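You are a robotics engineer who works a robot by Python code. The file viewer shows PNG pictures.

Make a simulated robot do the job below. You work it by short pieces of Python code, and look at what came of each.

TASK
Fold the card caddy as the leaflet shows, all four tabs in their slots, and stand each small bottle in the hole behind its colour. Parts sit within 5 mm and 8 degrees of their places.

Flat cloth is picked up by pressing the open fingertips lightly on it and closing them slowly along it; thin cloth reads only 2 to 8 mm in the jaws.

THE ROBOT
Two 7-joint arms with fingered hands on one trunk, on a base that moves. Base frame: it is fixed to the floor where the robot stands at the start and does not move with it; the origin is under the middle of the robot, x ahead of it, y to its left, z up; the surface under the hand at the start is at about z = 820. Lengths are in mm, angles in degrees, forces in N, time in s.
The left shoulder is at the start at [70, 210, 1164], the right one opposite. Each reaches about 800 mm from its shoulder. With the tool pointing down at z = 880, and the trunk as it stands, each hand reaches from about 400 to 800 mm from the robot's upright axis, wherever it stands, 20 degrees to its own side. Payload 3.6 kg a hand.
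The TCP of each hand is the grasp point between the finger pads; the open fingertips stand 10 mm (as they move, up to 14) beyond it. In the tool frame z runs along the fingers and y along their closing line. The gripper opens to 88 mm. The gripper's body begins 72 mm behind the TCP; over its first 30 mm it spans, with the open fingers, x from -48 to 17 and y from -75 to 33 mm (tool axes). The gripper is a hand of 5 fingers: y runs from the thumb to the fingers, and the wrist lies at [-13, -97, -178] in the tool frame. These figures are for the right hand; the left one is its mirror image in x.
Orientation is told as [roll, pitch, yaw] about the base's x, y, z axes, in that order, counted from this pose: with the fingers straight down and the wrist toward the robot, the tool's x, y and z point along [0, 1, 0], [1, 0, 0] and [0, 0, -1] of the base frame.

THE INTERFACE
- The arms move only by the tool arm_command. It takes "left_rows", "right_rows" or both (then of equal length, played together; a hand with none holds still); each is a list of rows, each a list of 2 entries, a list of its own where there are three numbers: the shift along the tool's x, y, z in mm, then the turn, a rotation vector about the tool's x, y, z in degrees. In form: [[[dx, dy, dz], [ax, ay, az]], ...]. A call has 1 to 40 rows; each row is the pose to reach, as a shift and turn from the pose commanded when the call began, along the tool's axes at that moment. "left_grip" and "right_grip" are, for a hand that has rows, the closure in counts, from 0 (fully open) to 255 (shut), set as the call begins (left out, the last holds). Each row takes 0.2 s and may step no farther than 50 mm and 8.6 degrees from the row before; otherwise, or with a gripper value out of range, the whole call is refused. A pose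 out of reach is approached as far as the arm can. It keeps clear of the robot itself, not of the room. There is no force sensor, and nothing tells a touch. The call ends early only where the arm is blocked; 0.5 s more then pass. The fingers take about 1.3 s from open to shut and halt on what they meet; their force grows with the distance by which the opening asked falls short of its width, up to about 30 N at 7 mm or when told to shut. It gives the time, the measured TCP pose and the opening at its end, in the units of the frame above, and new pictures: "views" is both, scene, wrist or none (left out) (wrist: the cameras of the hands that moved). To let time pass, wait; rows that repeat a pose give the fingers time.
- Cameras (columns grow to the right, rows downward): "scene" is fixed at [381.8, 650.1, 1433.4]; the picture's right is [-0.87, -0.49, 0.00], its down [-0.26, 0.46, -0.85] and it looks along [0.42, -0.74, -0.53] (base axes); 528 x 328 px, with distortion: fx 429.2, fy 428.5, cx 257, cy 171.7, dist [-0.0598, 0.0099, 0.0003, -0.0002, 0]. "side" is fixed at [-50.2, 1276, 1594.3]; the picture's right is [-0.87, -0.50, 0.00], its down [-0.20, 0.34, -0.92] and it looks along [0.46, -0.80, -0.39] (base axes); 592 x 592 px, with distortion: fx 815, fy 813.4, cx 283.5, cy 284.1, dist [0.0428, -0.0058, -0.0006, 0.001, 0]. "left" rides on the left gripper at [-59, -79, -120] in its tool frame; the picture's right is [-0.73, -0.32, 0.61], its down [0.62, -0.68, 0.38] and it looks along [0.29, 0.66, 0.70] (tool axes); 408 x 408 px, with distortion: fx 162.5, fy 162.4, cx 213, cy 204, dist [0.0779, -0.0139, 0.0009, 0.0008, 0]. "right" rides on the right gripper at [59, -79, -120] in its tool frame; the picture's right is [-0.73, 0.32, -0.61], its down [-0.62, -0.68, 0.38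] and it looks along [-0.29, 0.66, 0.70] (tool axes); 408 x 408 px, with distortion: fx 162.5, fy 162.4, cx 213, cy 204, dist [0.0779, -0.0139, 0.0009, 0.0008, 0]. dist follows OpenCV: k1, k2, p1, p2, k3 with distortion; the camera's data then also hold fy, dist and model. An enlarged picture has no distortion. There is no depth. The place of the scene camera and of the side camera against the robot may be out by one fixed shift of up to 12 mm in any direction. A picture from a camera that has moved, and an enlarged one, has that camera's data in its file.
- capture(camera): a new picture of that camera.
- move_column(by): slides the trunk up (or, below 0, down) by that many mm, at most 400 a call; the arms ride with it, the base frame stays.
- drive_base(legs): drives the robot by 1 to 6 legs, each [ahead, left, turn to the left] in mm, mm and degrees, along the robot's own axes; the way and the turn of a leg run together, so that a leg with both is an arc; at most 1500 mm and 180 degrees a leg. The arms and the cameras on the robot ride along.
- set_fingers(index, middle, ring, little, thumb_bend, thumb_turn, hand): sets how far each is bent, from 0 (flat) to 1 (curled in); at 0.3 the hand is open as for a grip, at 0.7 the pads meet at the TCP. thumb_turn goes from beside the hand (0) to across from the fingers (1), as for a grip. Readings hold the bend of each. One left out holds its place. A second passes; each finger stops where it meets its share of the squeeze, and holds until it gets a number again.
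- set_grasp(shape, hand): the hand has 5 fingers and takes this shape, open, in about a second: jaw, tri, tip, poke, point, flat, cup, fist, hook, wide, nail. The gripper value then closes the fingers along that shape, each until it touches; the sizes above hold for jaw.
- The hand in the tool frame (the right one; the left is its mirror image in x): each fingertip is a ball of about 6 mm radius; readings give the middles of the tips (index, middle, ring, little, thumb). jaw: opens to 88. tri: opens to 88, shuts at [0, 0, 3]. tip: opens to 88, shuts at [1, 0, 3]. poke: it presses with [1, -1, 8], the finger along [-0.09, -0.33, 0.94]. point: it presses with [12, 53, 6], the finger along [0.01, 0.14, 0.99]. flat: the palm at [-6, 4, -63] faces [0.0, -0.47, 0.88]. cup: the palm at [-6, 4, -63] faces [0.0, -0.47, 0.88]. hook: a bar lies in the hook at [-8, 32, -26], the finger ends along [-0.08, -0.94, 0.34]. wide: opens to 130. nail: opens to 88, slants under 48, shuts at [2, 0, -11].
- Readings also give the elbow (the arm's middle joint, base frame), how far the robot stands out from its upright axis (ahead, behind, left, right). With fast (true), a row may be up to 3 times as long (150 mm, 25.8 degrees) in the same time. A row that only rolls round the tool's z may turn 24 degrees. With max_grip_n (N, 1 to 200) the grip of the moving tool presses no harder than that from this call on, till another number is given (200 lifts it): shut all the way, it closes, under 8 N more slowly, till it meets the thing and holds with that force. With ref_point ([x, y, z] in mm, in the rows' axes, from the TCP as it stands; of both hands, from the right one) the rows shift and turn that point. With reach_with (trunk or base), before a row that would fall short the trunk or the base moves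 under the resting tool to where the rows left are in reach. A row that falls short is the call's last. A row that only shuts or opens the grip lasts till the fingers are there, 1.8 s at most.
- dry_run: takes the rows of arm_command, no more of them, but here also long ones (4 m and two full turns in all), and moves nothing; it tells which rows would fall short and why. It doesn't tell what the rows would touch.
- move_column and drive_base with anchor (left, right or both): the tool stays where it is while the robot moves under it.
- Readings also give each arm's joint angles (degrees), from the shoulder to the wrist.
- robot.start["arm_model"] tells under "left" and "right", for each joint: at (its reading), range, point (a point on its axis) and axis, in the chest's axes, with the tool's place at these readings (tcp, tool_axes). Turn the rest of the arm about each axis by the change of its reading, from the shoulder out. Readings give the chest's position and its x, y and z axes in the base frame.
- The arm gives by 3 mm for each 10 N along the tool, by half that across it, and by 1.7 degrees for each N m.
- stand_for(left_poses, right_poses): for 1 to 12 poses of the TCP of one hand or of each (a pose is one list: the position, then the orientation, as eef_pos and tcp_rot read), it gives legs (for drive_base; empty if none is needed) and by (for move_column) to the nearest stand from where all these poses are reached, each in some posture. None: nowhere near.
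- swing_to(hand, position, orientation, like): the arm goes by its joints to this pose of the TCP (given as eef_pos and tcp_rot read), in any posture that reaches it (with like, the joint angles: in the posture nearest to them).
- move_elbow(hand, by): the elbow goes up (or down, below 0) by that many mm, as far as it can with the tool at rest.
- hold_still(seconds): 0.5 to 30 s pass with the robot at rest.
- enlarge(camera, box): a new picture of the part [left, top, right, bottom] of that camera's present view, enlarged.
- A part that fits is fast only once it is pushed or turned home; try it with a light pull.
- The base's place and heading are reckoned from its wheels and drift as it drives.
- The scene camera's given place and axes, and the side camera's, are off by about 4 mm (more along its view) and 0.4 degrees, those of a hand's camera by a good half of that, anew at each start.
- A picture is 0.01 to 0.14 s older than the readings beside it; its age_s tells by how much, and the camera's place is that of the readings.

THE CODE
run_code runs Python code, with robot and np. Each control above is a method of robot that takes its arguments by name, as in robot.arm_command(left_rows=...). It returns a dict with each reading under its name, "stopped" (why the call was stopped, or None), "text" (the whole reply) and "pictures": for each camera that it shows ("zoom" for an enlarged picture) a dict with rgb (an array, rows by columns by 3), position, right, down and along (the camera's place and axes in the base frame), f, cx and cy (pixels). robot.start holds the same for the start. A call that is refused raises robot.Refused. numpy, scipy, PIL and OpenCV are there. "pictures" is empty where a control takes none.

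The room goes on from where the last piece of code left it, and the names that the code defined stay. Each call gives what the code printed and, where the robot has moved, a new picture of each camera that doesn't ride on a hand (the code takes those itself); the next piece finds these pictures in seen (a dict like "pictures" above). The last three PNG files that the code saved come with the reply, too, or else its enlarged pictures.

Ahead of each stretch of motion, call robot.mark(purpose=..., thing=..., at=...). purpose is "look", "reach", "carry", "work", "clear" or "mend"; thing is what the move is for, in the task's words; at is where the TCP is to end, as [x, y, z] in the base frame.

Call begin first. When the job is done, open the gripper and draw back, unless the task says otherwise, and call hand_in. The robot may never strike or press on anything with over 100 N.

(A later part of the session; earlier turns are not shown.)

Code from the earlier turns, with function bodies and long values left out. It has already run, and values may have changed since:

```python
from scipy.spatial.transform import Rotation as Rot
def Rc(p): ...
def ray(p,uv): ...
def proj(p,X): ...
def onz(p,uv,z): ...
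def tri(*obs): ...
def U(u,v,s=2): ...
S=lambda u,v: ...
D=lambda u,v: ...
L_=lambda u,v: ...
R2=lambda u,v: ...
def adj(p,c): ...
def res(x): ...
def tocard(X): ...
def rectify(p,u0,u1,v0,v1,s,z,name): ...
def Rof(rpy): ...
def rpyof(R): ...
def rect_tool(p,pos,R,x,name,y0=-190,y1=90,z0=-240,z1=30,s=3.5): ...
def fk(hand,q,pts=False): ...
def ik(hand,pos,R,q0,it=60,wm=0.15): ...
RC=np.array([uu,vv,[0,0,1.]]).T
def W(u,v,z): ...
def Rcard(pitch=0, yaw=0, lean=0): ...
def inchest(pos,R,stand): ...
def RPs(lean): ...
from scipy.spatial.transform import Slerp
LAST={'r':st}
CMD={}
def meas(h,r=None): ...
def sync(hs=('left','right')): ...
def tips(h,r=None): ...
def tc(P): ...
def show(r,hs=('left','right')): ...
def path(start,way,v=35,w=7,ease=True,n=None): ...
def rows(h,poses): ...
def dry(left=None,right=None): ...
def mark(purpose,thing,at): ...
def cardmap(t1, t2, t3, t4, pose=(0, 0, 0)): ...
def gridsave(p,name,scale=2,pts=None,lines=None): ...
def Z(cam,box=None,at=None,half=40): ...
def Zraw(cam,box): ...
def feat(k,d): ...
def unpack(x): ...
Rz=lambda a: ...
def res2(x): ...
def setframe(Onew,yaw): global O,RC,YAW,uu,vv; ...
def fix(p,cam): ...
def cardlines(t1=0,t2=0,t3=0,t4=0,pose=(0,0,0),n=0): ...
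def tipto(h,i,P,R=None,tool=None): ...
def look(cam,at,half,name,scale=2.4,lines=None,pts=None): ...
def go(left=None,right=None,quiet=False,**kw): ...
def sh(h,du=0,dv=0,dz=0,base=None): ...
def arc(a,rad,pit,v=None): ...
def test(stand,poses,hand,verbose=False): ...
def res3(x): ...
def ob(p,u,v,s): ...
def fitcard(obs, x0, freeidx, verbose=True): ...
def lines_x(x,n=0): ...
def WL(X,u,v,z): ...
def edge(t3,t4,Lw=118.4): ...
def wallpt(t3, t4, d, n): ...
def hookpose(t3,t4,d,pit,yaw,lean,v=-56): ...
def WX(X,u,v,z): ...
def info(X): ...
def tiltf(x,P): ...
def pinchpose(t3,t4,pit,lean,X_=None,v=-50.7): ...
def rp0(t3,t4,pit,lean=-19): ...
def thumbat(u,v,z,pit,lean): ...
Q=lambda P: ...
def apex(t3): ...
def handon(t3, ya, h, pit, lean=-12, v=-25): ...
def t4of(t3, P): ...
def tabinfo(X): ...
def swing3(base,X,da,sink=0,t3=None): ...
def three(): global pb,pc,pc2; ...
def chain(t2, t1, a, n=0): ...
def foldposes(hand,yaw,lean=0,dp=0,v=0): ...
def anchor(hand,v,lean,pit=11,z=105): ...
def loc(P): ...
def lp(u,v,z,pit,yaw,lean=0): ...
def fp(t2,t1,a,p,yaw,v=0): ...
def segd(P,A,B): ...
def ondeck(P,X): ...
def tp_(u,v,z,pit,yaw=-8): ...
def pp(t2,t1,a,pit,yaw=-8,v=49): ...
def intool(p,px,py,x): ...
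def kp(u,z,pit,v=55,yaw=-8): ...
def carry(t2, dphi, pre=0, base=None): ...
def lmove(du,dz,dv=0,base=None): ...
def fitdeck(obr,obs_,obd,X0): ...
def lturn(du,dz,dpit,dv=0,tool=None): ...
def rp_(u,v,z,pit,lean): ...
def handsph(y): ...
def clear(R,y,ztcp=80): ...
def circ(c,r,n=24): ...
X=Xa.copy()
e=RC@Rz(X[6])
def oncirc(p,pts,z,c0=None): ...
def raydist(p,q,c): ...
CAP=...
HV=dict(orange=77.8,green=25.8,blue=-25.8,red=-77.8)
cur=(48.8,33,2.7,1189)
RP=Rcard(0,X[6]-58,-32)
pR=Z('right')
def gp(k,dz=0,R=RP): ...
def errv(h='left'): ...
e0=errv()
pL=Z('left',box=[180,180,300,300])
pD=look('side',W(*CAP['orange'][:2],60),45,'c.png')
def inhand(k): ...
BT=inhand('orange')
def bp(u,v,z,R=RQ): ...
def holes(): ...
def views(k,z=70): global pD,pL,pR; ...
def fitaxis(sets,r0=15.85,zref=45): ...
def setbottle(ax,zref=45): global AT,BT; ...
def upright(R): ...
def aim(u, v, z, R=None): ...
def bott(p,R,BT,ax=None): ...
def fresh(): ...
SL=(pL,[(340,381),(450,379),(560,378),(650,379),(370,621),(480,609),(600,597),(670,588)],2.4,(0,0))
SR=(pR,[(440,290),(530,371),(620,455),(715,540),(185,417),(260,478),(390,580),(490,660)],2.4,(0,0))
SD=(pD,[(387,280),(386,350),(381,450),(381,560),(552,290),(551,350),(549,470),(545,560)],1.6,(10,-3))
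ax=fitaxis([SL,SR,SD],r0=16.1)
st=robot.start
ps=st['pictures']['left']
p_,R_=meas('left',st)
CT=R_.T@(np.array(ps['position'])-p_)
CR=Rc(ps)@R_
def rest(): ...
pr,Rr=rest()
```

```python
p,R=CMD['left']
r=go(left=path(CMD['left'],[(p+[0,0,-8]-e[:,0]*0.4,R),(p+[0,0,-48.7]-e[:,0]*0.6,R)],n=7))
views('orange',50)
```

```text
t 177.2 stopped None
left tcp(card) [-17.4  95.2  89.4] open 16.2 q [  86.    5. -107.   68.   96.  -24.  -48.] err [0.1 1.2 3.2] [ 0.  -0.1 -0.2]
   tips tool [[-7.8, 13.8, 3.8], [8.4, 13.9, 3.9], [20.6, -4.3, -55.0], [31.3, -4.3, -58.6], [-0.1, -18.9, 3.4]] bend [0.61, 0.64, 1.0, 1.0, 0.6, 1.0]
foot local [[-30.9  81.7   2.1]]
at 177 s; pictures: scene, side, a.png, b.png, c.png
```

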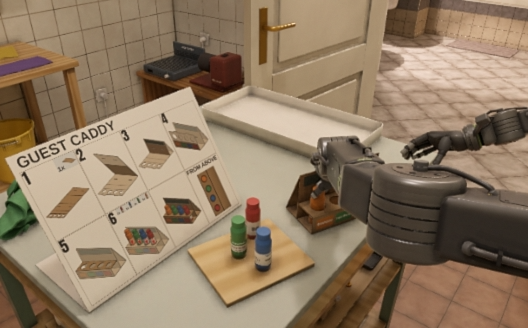

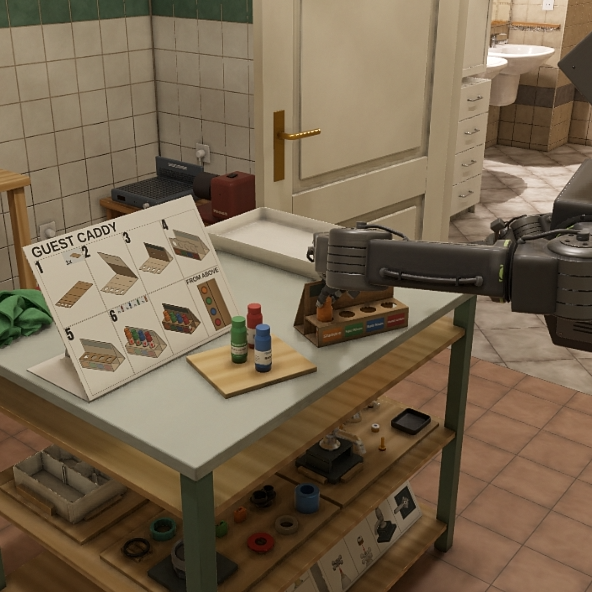

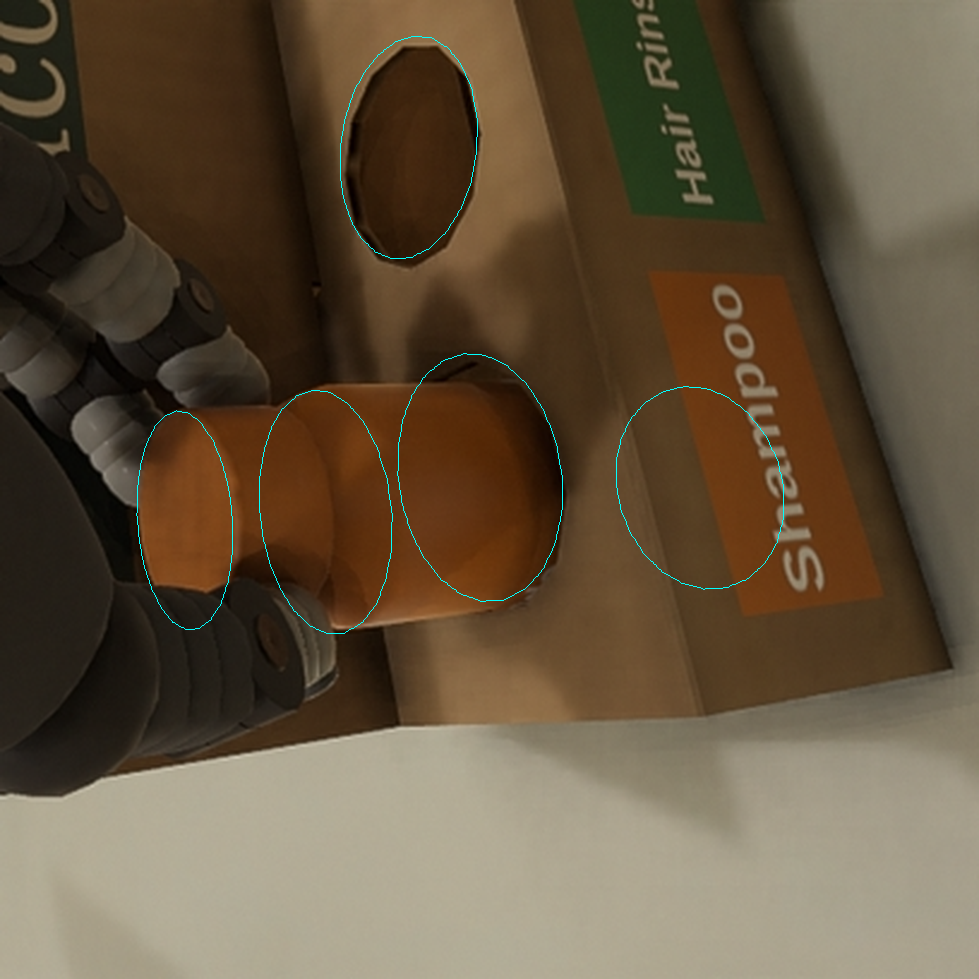

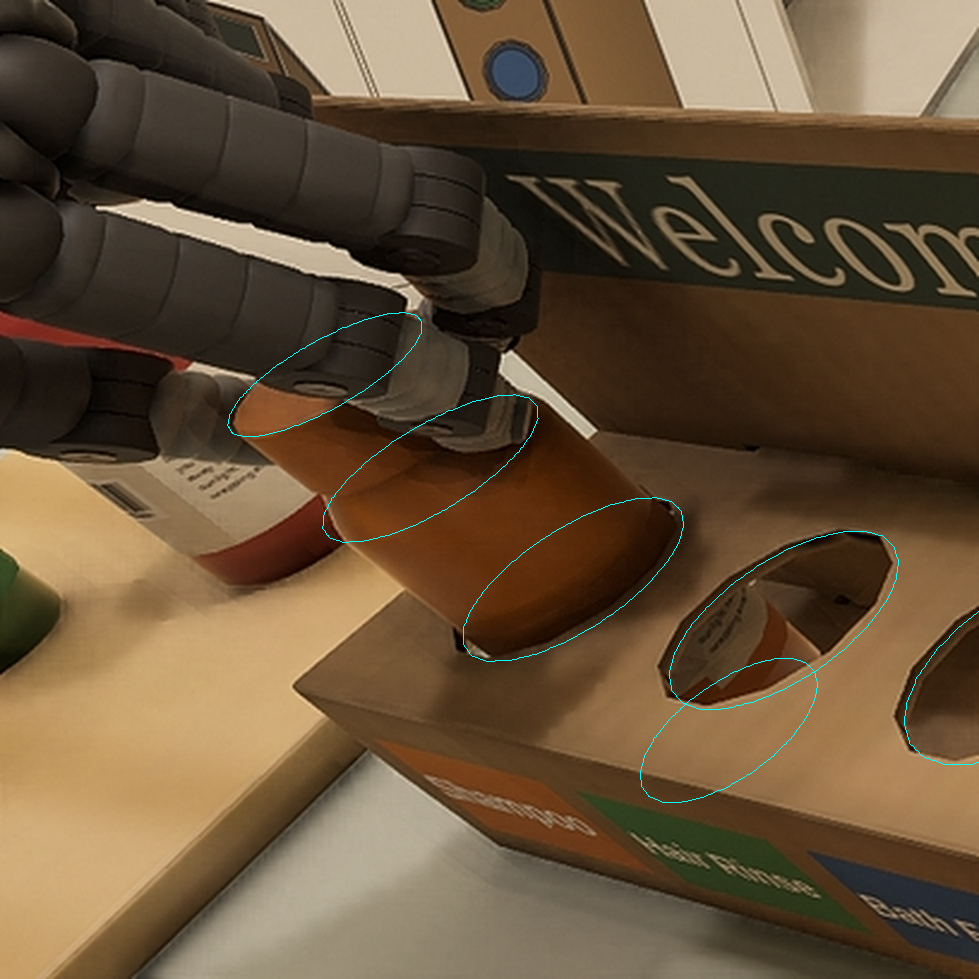

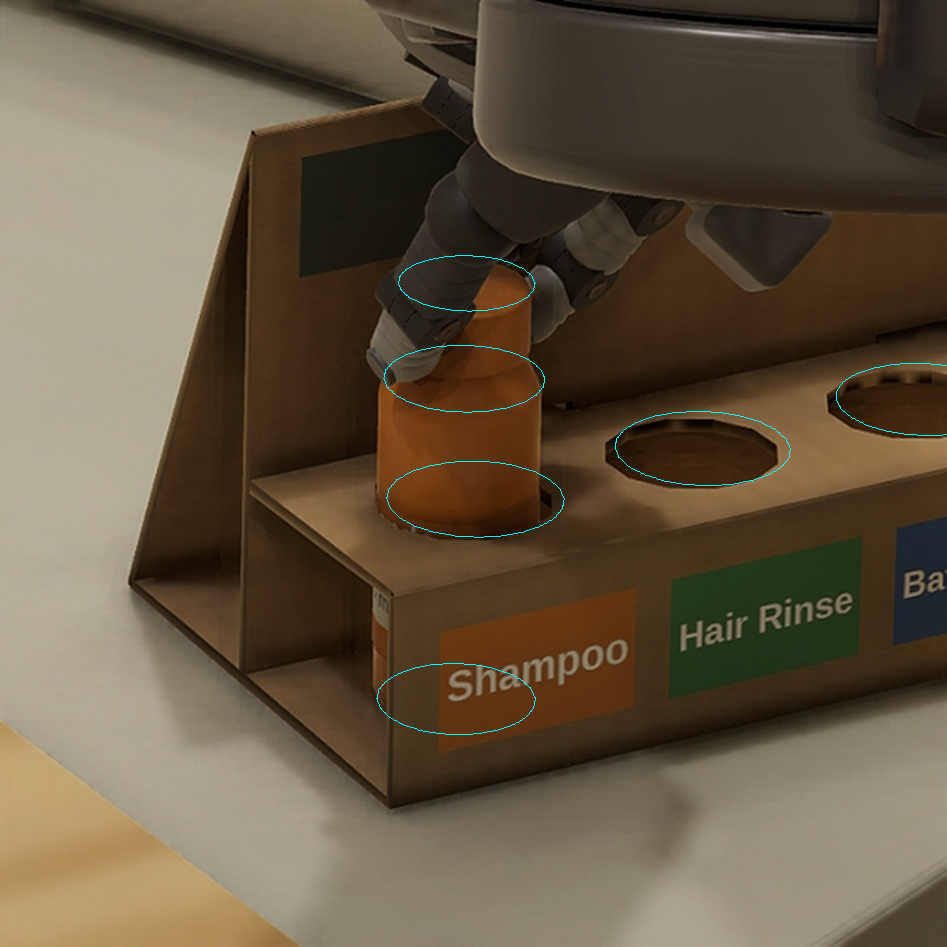

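```python
PLp,PLR=CMD['left']; OFF=loc(PLp)[0]-[-30.3,77.8,0]; print(OFF)
GR0=gp('orange')[0]-e0*0.7-W(*CAP['orange'])   # commanded grasp offset from the cap top
def cnt(w): return int(round(255*(1-w/88)))
def release_and_next(k,nxt):
    p,R=CMD['left']
    mark('clear',k+' bottle',p+[0,0,35])
    r=go(left=[(p,R)],left_grip=cnt(35),quiet=True)
    print('open',r['left_opening'],r['left_fingertips'])
    return r
r=release_and_next('orange','green')
p,R=CMD['left']
g=W(*CAP['green'])+GR0+[0,0,-0.3]
mark('reach','green bottle',g)
way=[(p+[0,0,24],R),(p+[0,0,42]+e[:,1]*25-e[:,0]*5,R),(g+[0,0,38]-e[:,1]*25,RP),(g+[0,0,22],RP),(g,RP)]
a=path(CMD['left'],way,v=26); print(len(a))
r=go(left=a,left_grip=cnt(42))
pL=Z('left'); gridsave(pL,'a.png',2.4,lines=[circ(W(*CAP[k]),13.3) for k in CAP if k!='orange']+holes(),pts=tips('left'))
pD=look('side',W(-10,180,50),90,'c.png',lines=[circ(WX(X,-30.3,77.8,90.4),13.3)]+holes())
```

```text
[-0.1 -0.4 86.2]
open 36.4 [[-7.8, 23.6, 2.7], [7.4, 23.6, 3.7], [20.6, -5.8, -46.6], [30.4, -7.3, -52.8], [-1.3, -25.3, 2.3]]
13
t 181.9 stopped None
left tcp(card) [ 39.2 293.9  94.8] open 42.4 q [ 80.  20. -93.  55. 114. -38. -86.] err [ 1.7 -0.1  0.6] [-0.  -0.  -0.2]
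   tips tool [[-7.0, 26.8, 2.6], [8.7, 26.7, 2.3], [21.0, -6.1, -46.0], [29.7, -7.6, -51.7], [0.7, -28.1, 2.3]] bend [0.51, 0.51, 0.95, 0.96, 0.5, 1.0]
at 182 s; pictures: scene, side, a.png, c.png
```

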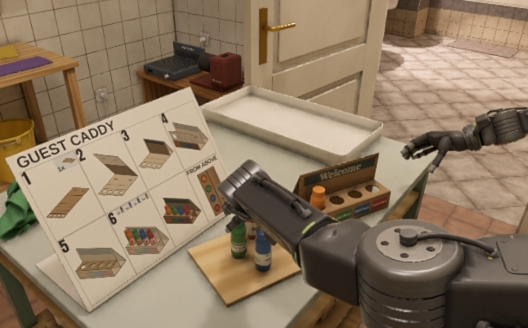

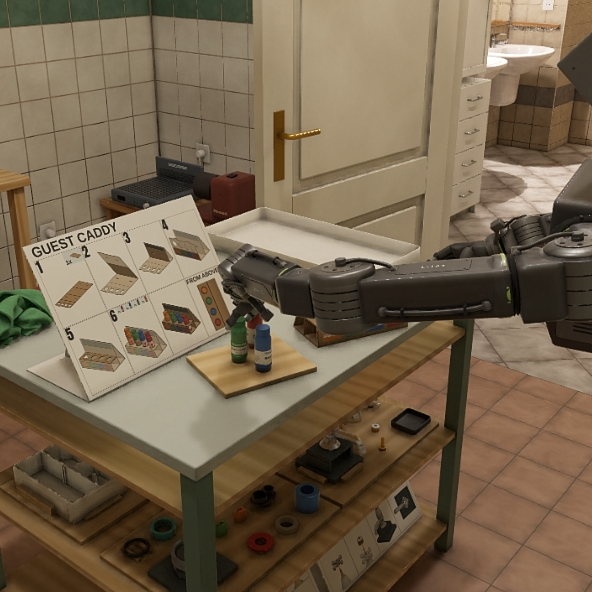

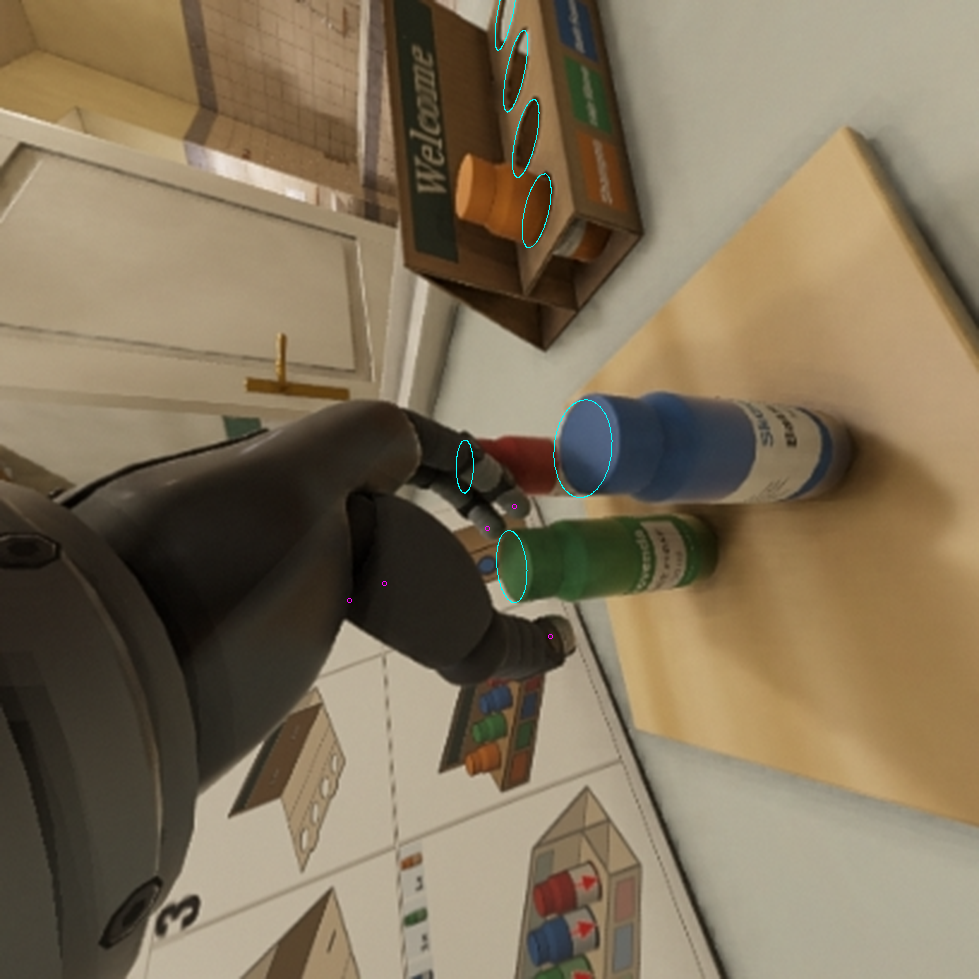

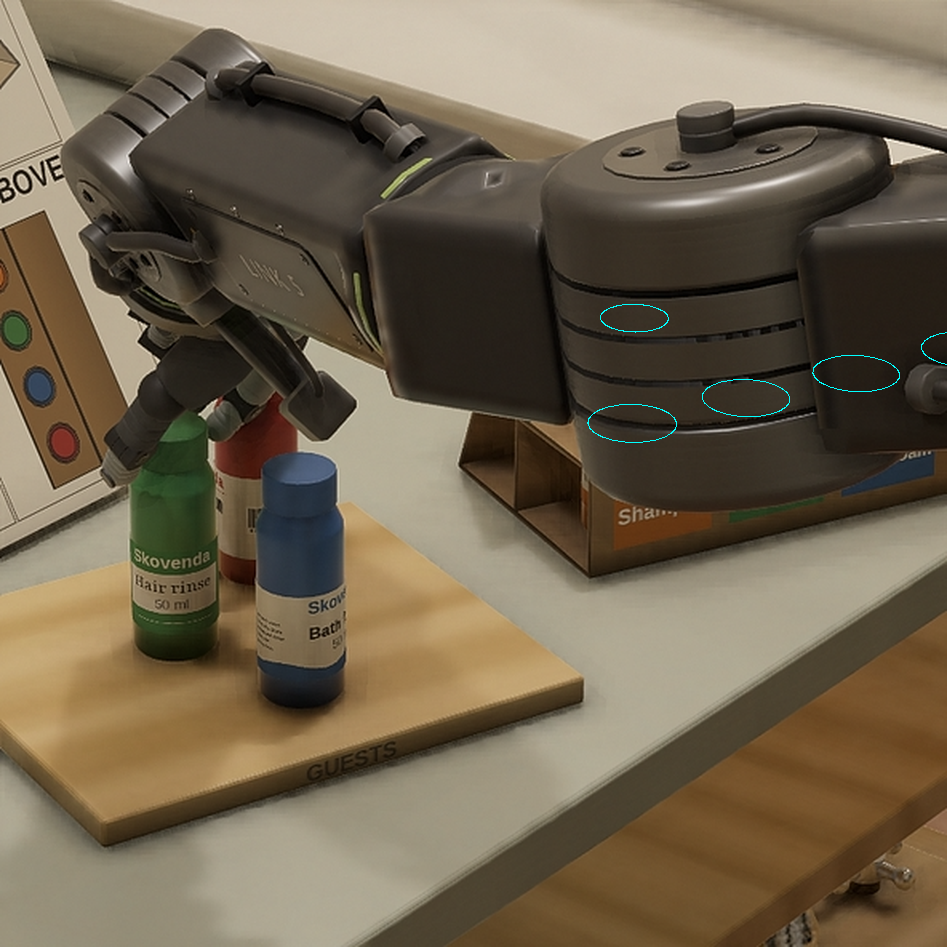

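```python
r=go(left=[CMD['left']],left_grip=255,max_grip_n=12)
def place(k,dz=0,du=0,dv=0): return (WX(X,-30.3+OFF[0]+du,HV[k]+OFF[1]-0.6+dv,OFF[2]+dz),PLR)
def carry(k,hover=50,top=108):
    p,R=CMD['left']; q,Rq=place(k,top); d=q-p; d[2]=0; L=np.linalg.norm(d); d/=L
    Rm=Slerp([0,1],Rot.from_matrix([R,Rq]))([0.4]).as_matrix()[0]
    h=q[2]-p[2]
    way=[(p+[0,0,0.45*h],R),(p+[0,0,h-3]+d*35,Rm),(q-d*30+[0,0,2]-e[:,0]*3,Rq),place(k,top-22),place(k,hover)]
    mark('carry',k+' bottle',place(k)[0])
    a=path(CMD['left'],way,v=27); print(len(a))
    return go(left=a)
assert 12<r['left_opening']<26
r=carry('green')
views('green')
```

```text
t 183.5 stopped None
left tcp(card) [ 38.6 294.2  94.9] open 23.1 q [ 80.  20. -93.  55. 114. -38. -85.] err [1.1 0.2 0.7] [-0.  -0.  -0.2]
   tips tool [[-7.6, 17.6, 3.2], [8.0, 14.1, 3.4], [20.7, -6.3, -47.3], [29.5, -6.5, -53.1], [0.7, -17.2, 1.4]] bend [0.6, 0.64, 0.96, 0.97, 0.58, 1.0]
18
t 187.8 stopped None
left tcp(card) [-39.3  44.3 138.3] open 17.4 q [  94.    0. -110.   74.   90.  -25.  -31.] err [-2.  -1.1  2.1] [-0.5  0.1 -0.1]
   tips tool [[-8.2, 15.8, 4.4], [7.5, 12.6, 3.2], [21.0, -2.6, -55.3], [30.9, -3.7, -59.3], [-1.2, -17.4, 3.7]] bend [0.6, 0.65, 1.0, 1.0, 0.61, 1.0]
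foot local [[-32.   25.4  51. ]]
at 188 s; pictures: scene, side, a.png, b.png, c.png
```

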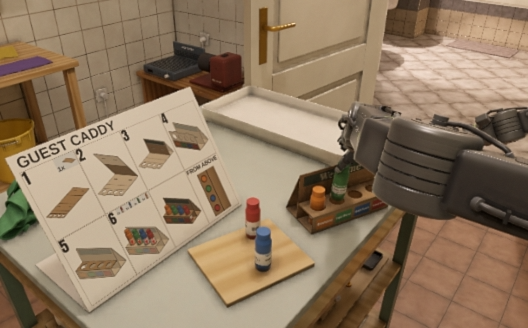

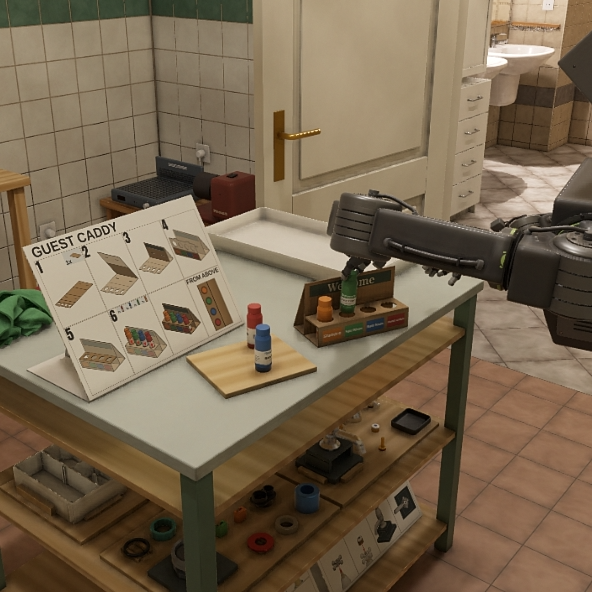

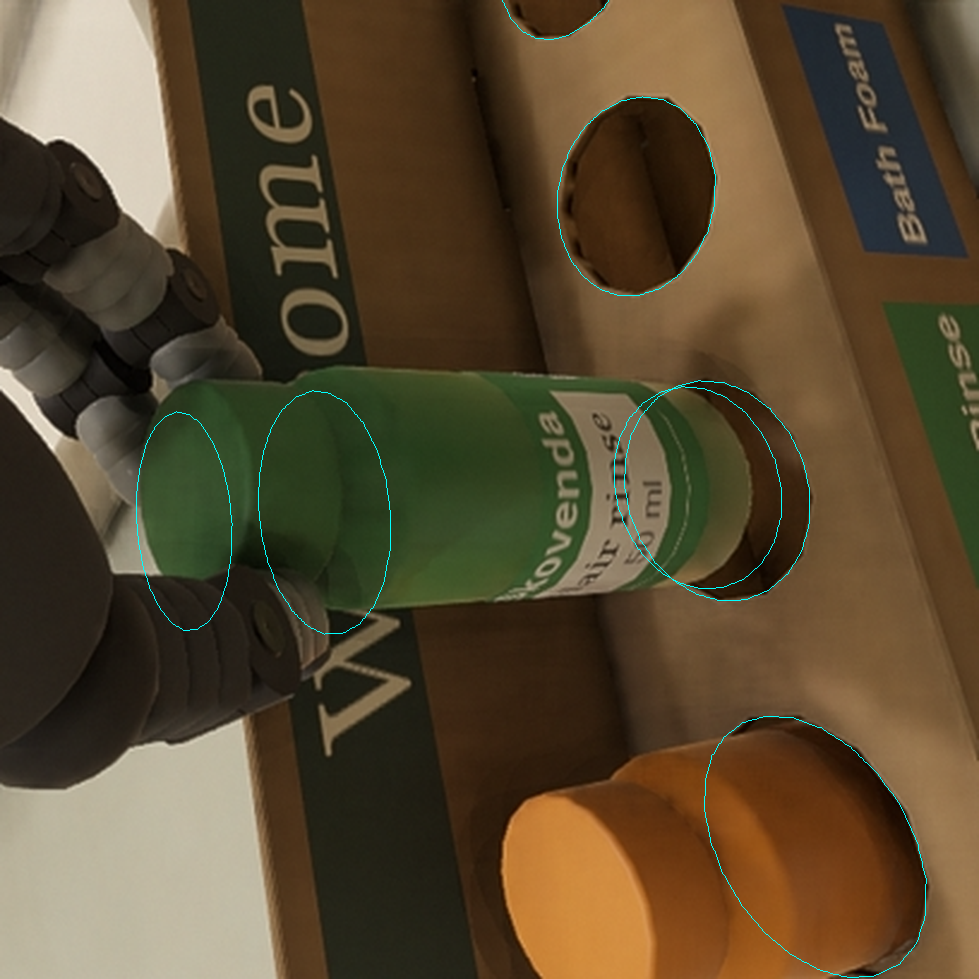

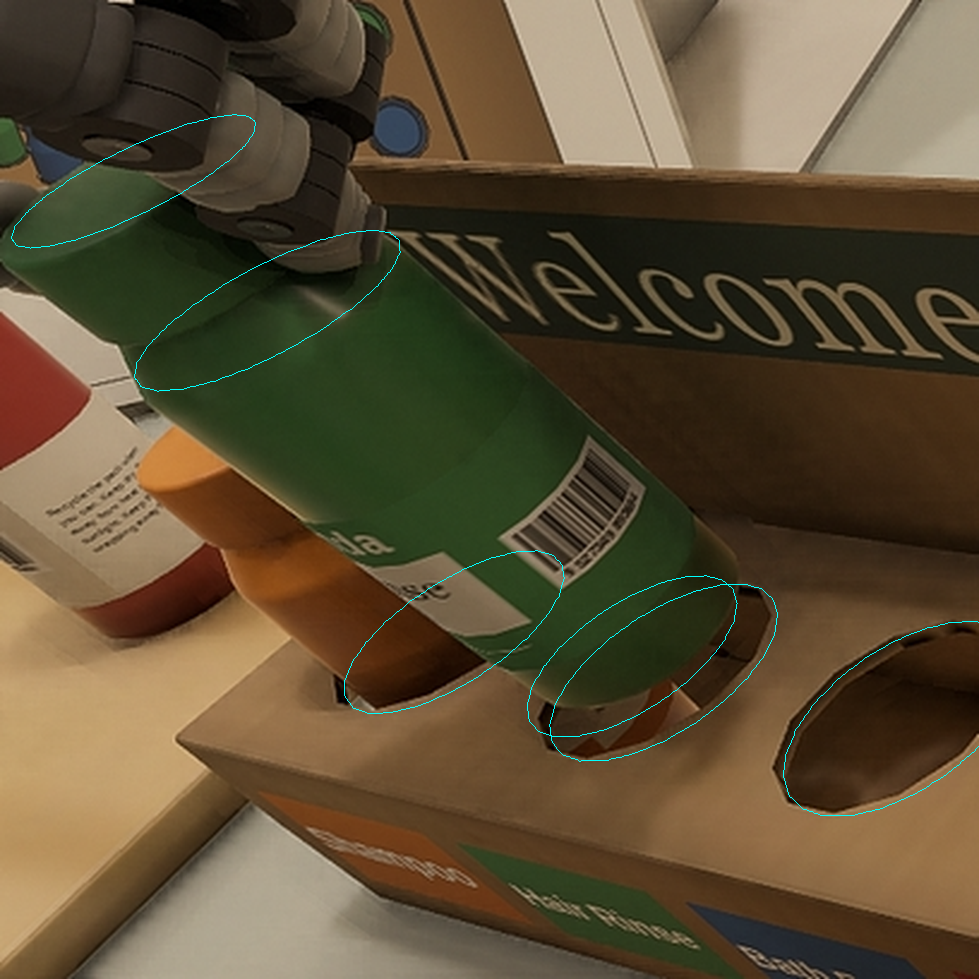

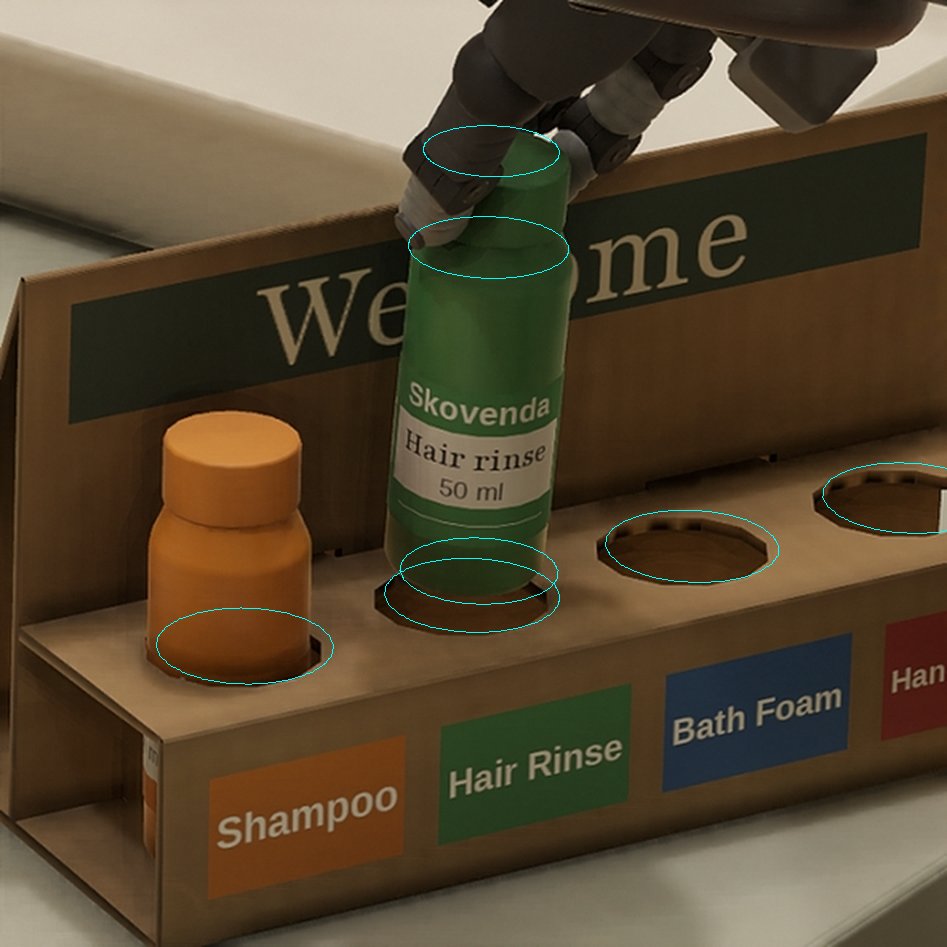

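```python
SL=(pL,[(350,366),(450,370),(560,375),(650,381),(370,609),(480,601),(600,594),(660,586)],2.4,(0,0))
SR=(pR,[(440,277),(530,360),(620,445),(700,518),(160,412),(260,489),(400,598),(500,670)],2.4,(8,1))
SD=(pD,[(409,280),(402,350),(394,450),(386,545),(572,280),(567,350),(558,450),(549,545)],1.6,(10,-3))
ax=fitaxis([SL,SR,SD],r0=16.1); fitaxis([SL,SR],r0=16.1); fitaxis([SL,SD],r0=16.1); fitaxis([SR,SD],r0=16.1)
print(loc(CMD['left'][0]))
```

```text
at z 45 [-27.7  24. ] tilt deg u,v [-4. -1.] res [ 0.   0.1  0.2 -0.1 -0.2 -0.1  0.3 -0.1 -0.   0.1 -0.   0.2 -0.   0.1  0.3 -0.  -0.1  0.1  0.1  0.  -0.3 -0.   0.1  0. ]
at z 45 [-27.7  24. ] tilt deg u,v [-4.  -1.1] res [-0.1  0.1  0.2 -0.  -0.1  0.   0.3 -0.1  0.   0.1  0.   0.2 -0.1  0.   0.3 -0. ]
at z 45 [-28.   24.1] tilt deg u,v [-3.3 -1.3] res [-0.   0.1  0.2 -0.  -0.   0.   0.3 -0.2 -0.2  0.1  0.   0.1 -0.2  0.   0.1  0. ]
at z 45 [-27.7  23.9] tilt deg u,v [-4.  -0.8] res [ 0.   0.1  0.   0.2 -0.   0.1  0.3 -0.  -0.2  0.1  0.   0.1 -0.2  0.1  0.1  0. ]
[[-30.4  24.8 136.2]]
at 188 s; pictures: none, as the robot has not moved
```

```python
def setb(ax,footz,zref=45):
    global BT,AT
    p,R=CMD['left']; a=np.array([ax[2],ax[3],1.]); foot=np.array([ax[0],ax[1],zref])+a*(footz-zref)
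    BT=R.T@(WX(X,*foot)-p); AT=R.T@(e@a/np.linalg.norm(a))
def straight(frac=1,dyaw=0):
    R=CMD['left'][1]; w=np.cross(R@AT,[0,0,1.]); return Rz(dyaw)@Rot.from_rotvec(w*frac).as_matrix()@R
def foot(k,z,R,du=0,dv=0): return (WX(X,-30.3+du,HV[k]+dv,z)-R@BT,R)
def clear2(pose,y,k):
    C,rad=handsph(y); P=loc(pose[0]+C@pose[1].T)
    wall=np.where(P[:,2]<121,-1.6-P[:,0],np.hypot(np.minimum(P[:,0]+1.6,0),P[:,2]-121))-rad
    d=np.hypot(P[:,0]+30.3,P[:,1]-HV[k]-51.9); nb=np.hypot(np.maximum(d-13.3,0),np.maximum(P[:,2]-90.4,0))-rad
    return wall.min().round(1),C[wall.argmin()],nb.min().round(1)
print('orange was',clear2((PLp,PLR),16,'orange'),clear2((PLp,PLR),24,'orange'))
setb(ax,50.5)
for fr,dy in[(1,0),(1,-3),(0.8,-3)]:
    R=straight(fr,dy); q=foot('green',0,R); print(fr,dy,loc(q[0]).round(1),clear2(q,16,'green'),clear2(q,24,'green'),test(cur,[foot('green',47,R),q],'left'))
```

```text
orange was (np.float64(7.0), array([ 9., 16.,  3.]), np.float64(17.2)) (np.float64(3.3), array([ 9., 24.,  3.]), np.float64(11.8))
1 0 [[-26.7  28.2  85.6]] (np.float64(3.2), array([ 9., 16.,  3.]), np.float64(12.8)) (np.float64(-0.5), array([ 9., 24.,  3.]), np.float64(8.2)) [23. 21.]
1 -3 [[-26.6  28.   85.6]] (np.float64(3.6), array([ 9., 16.,  3.]), np.float64(11.8)) (np.float64(0.3), array([ 9., 24.,  3.]), np.float64(7.6)) [22. 21.]
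0.8 -3 [[-27.8  27.8  85.7]] (np.float64(4.8), array([ 9., 16.,  3.]), np.float64(12.5)) (np.float64(1.5), array([ 9., 24.,  3.]), np.float64(8.1)) [23. 22.]
at 188 s; pictures: none, as the robot has not moved
```

```python
Rg=straight(0.8,-4)
r=go(left=path(CMD['left'],[foot('green',49.5,Rg,du=0.6),foot('green',41,Rg,du=0.5)],n=4))
def views(k,z=60):
    global pL,pR,pD
    p,R=CMD['left']
    L=bott(p,R,BT)+holes()
    pL=Z('left',box=[190,165,330,305]); gridsave(pL,'a.png',2.4,lines=L)
    pR=look('right',WX(X,-30.3,HV[k],z+15),52,'b.png',lines=L)
    pD=look('side',WX(X,-30.3,HV[k],z),45,'c.png',lines=L)
views('green')
```

```text
t 189.0 stopped None
left tcp(card) [-32.5  48.9 130. ] open 17.5 q [  89.   -0. -103.   67.  101.  -32.  -49.] err [0.8 2.  3.3] [-0.1  0.  -0.1]
   tips tool [[-6.4, 16.5, 3.7], [7.5, 12.6, 3.2], [21.0, -2.6, -55.3], [30.9, -3.7, -59.3], [-1.2, -17.4, 3.7]] bend [0.6, 0.65, 1.0, 1.0, 0.61, 1.0]
at 189 s; pictures: scene, side, a.png, b.png, c.png
```

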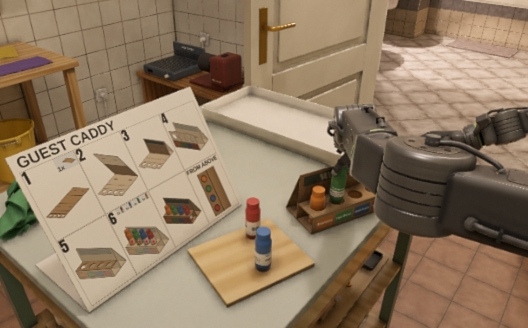

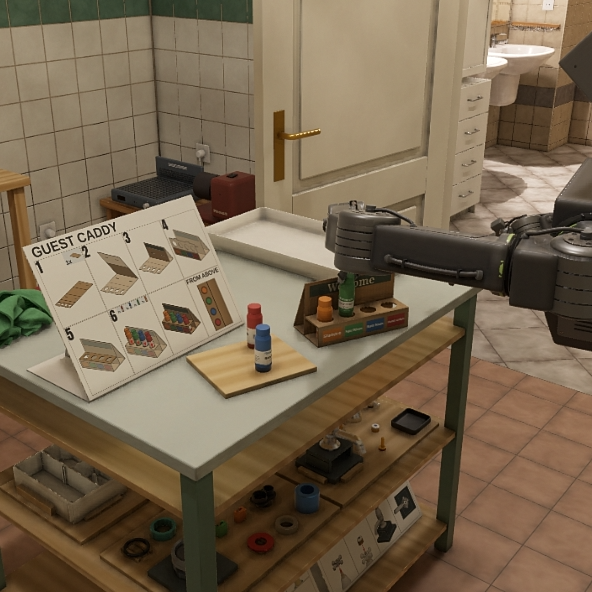

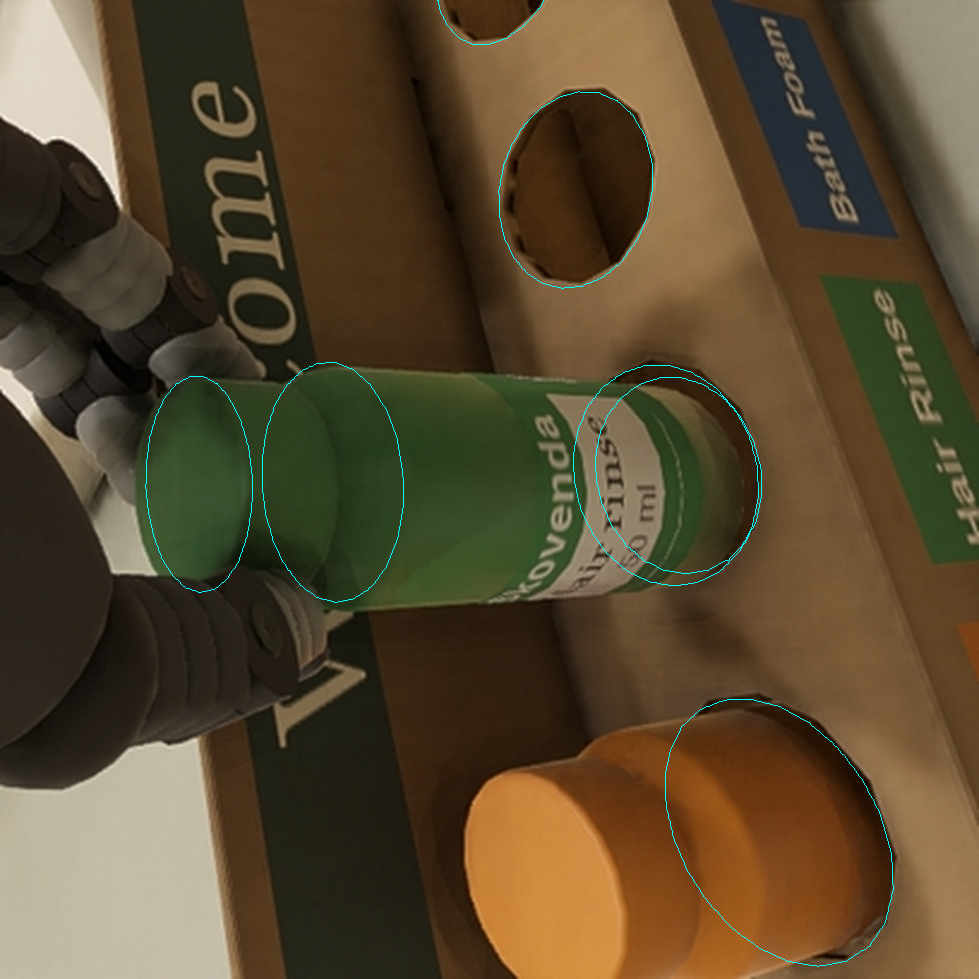

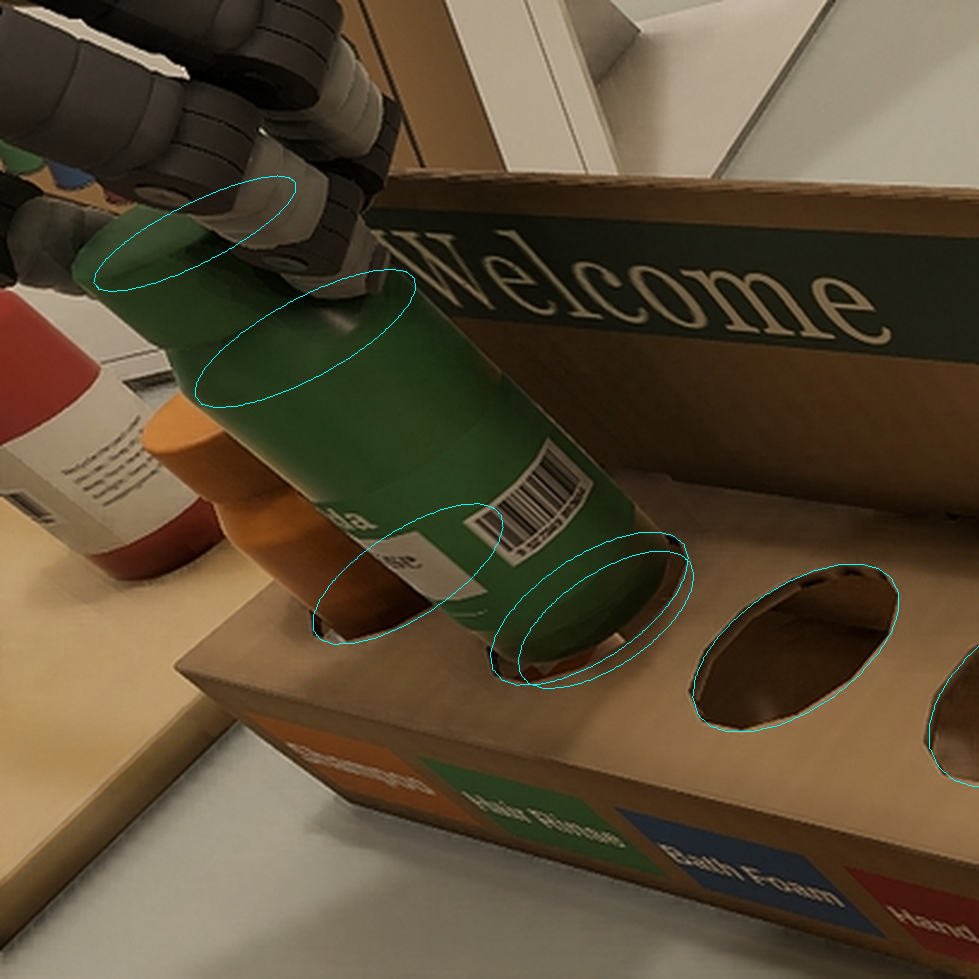

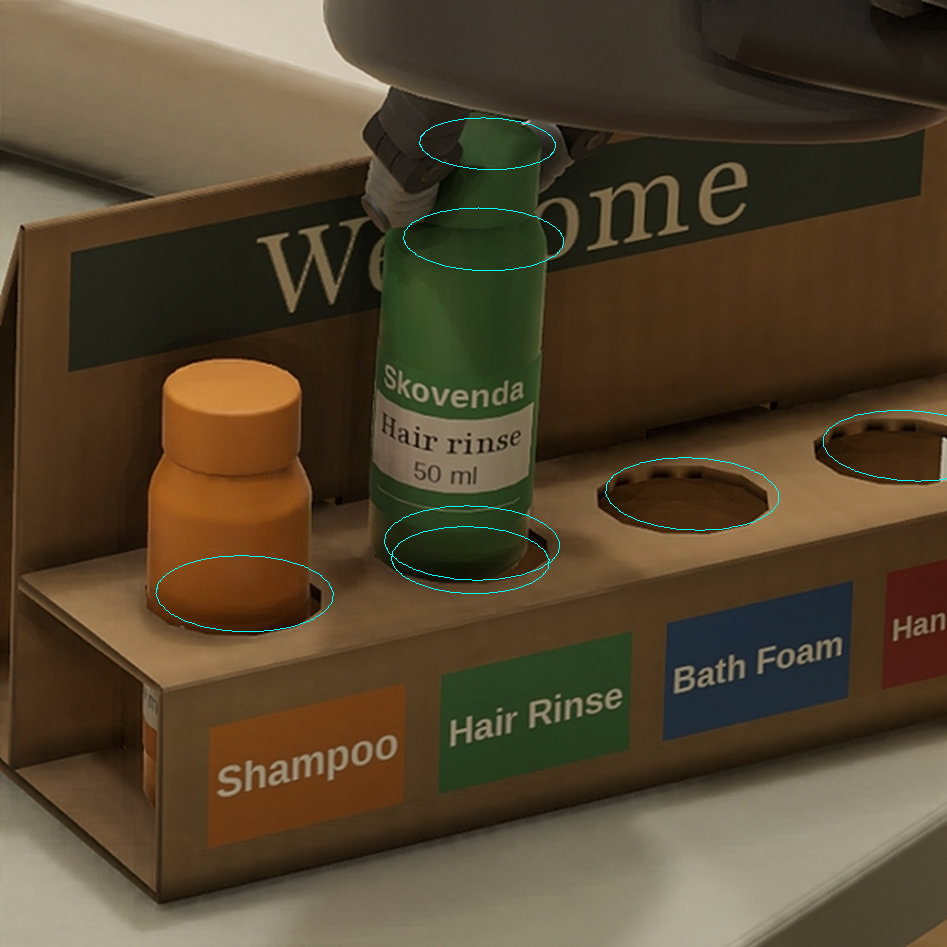

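```python
SL=(pL,[(340,366),(450,371),(560,378),(640,385),(370,609),(480,603),(580,596),(640,592)],2.4,(0,2))
SR=(pR,[(430,300),(500,372),(580,450),(640,511),(195,405),(280,475),(400,574),(480,638)],2.4,(3,0))
SD=(pD,[(384,260),(378,350),(372,450),(370,530),(547,260),(542,350),(534,450),(528,530)],1.6,(10,-3))
ax=fitaxis([SL,SR,SD],r0=16.1); fitaxis([SL,SR],r0=16.1); fitaxis([SL,SD],r0=16.1); fitaxis([SR,SD],r0=16.1)
print(loc(CMD['left'][0]),loc(rest()[0]))
```

```text
at z 45 [-28.5  27.9] tilt deg u,v [-1.9 -0.8] res [ 0.2  0.4  0.5  0.2 -0.3 -0.1 -0.1 -0.1 -0.4 -0.6 -0.3 -0.4 -0.2 -0.2 -0.2 -0.5  0.1  0.2  0.2 -0.3 -0.4 -0.2 -0.4 -0.5]
at z 45 [-28.6  27.7] tilt deg u,v [-1.9 -0.9] res [-0.1  0.2  0.3 -0.  -0.1  0.1  0.1  0.1 -0.3 -0.5 -0.3 -0.4 -0.3 -0.3 -0.3 -0.5]
at z 45 [-28.   27.6] tilt deg u,v [-1.3 -1.1] res [ 0.1  0.4  0.4  0.2  0.1  0.2  0.1  0.1 -0.1  0.1  0.1 -0.4 -0.2 -0.  -0.3 -0.4]
at z 45 [-28.5  28.1] tilt deg u,v [-1.9 -0.8] res [-0.3 -0.5 -0.3 -0.4 -0.3 -0.3 -0.3 -0.5 -0.2 -0.   0.  -0.5 -0.1  0.1 -0.2 -0.3]
[[-27.3  27.7 126.7]] [[-29.6  28.9 129.2]]
at 189 s; pictures: none, as the robot has not moved
```

```python
setb(ax,42.5)
Rg=straight(0.5,0)
r=go(left=[foot('green',45.5,Rg,du=0.6,dv=0.6),foot('green',45,Rg,du=0.1,dv=-0.1),foot('green',41,Rg,du=0.1,dv=-0.1),foot('green',36,Rg,du=0.1,dv=-0.1)])
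views('green')
```

```text
t 190.4 stopped None
left tcp(card) [-34.6  43.7 121.1] open 16.5 q [  88.   -1. -103.   66.  101.  -33.  -50.] err [-0.4 -1.9  0.9] [-0.2 -0.  -0.1]
   tips tool [[-6.4, 16.8, 3.3], [6.8, 7.9, 2.3], [21.0, -2.6, -55.3], [30.9, -3.7, -59.3], [0.4, -13.5, 2.4]] bend [0.6, 0.69, 1.0, 1.0, 0.62, 1.0]
at 190 s; pictures: scene, side, a.png, b.png, c.png
```

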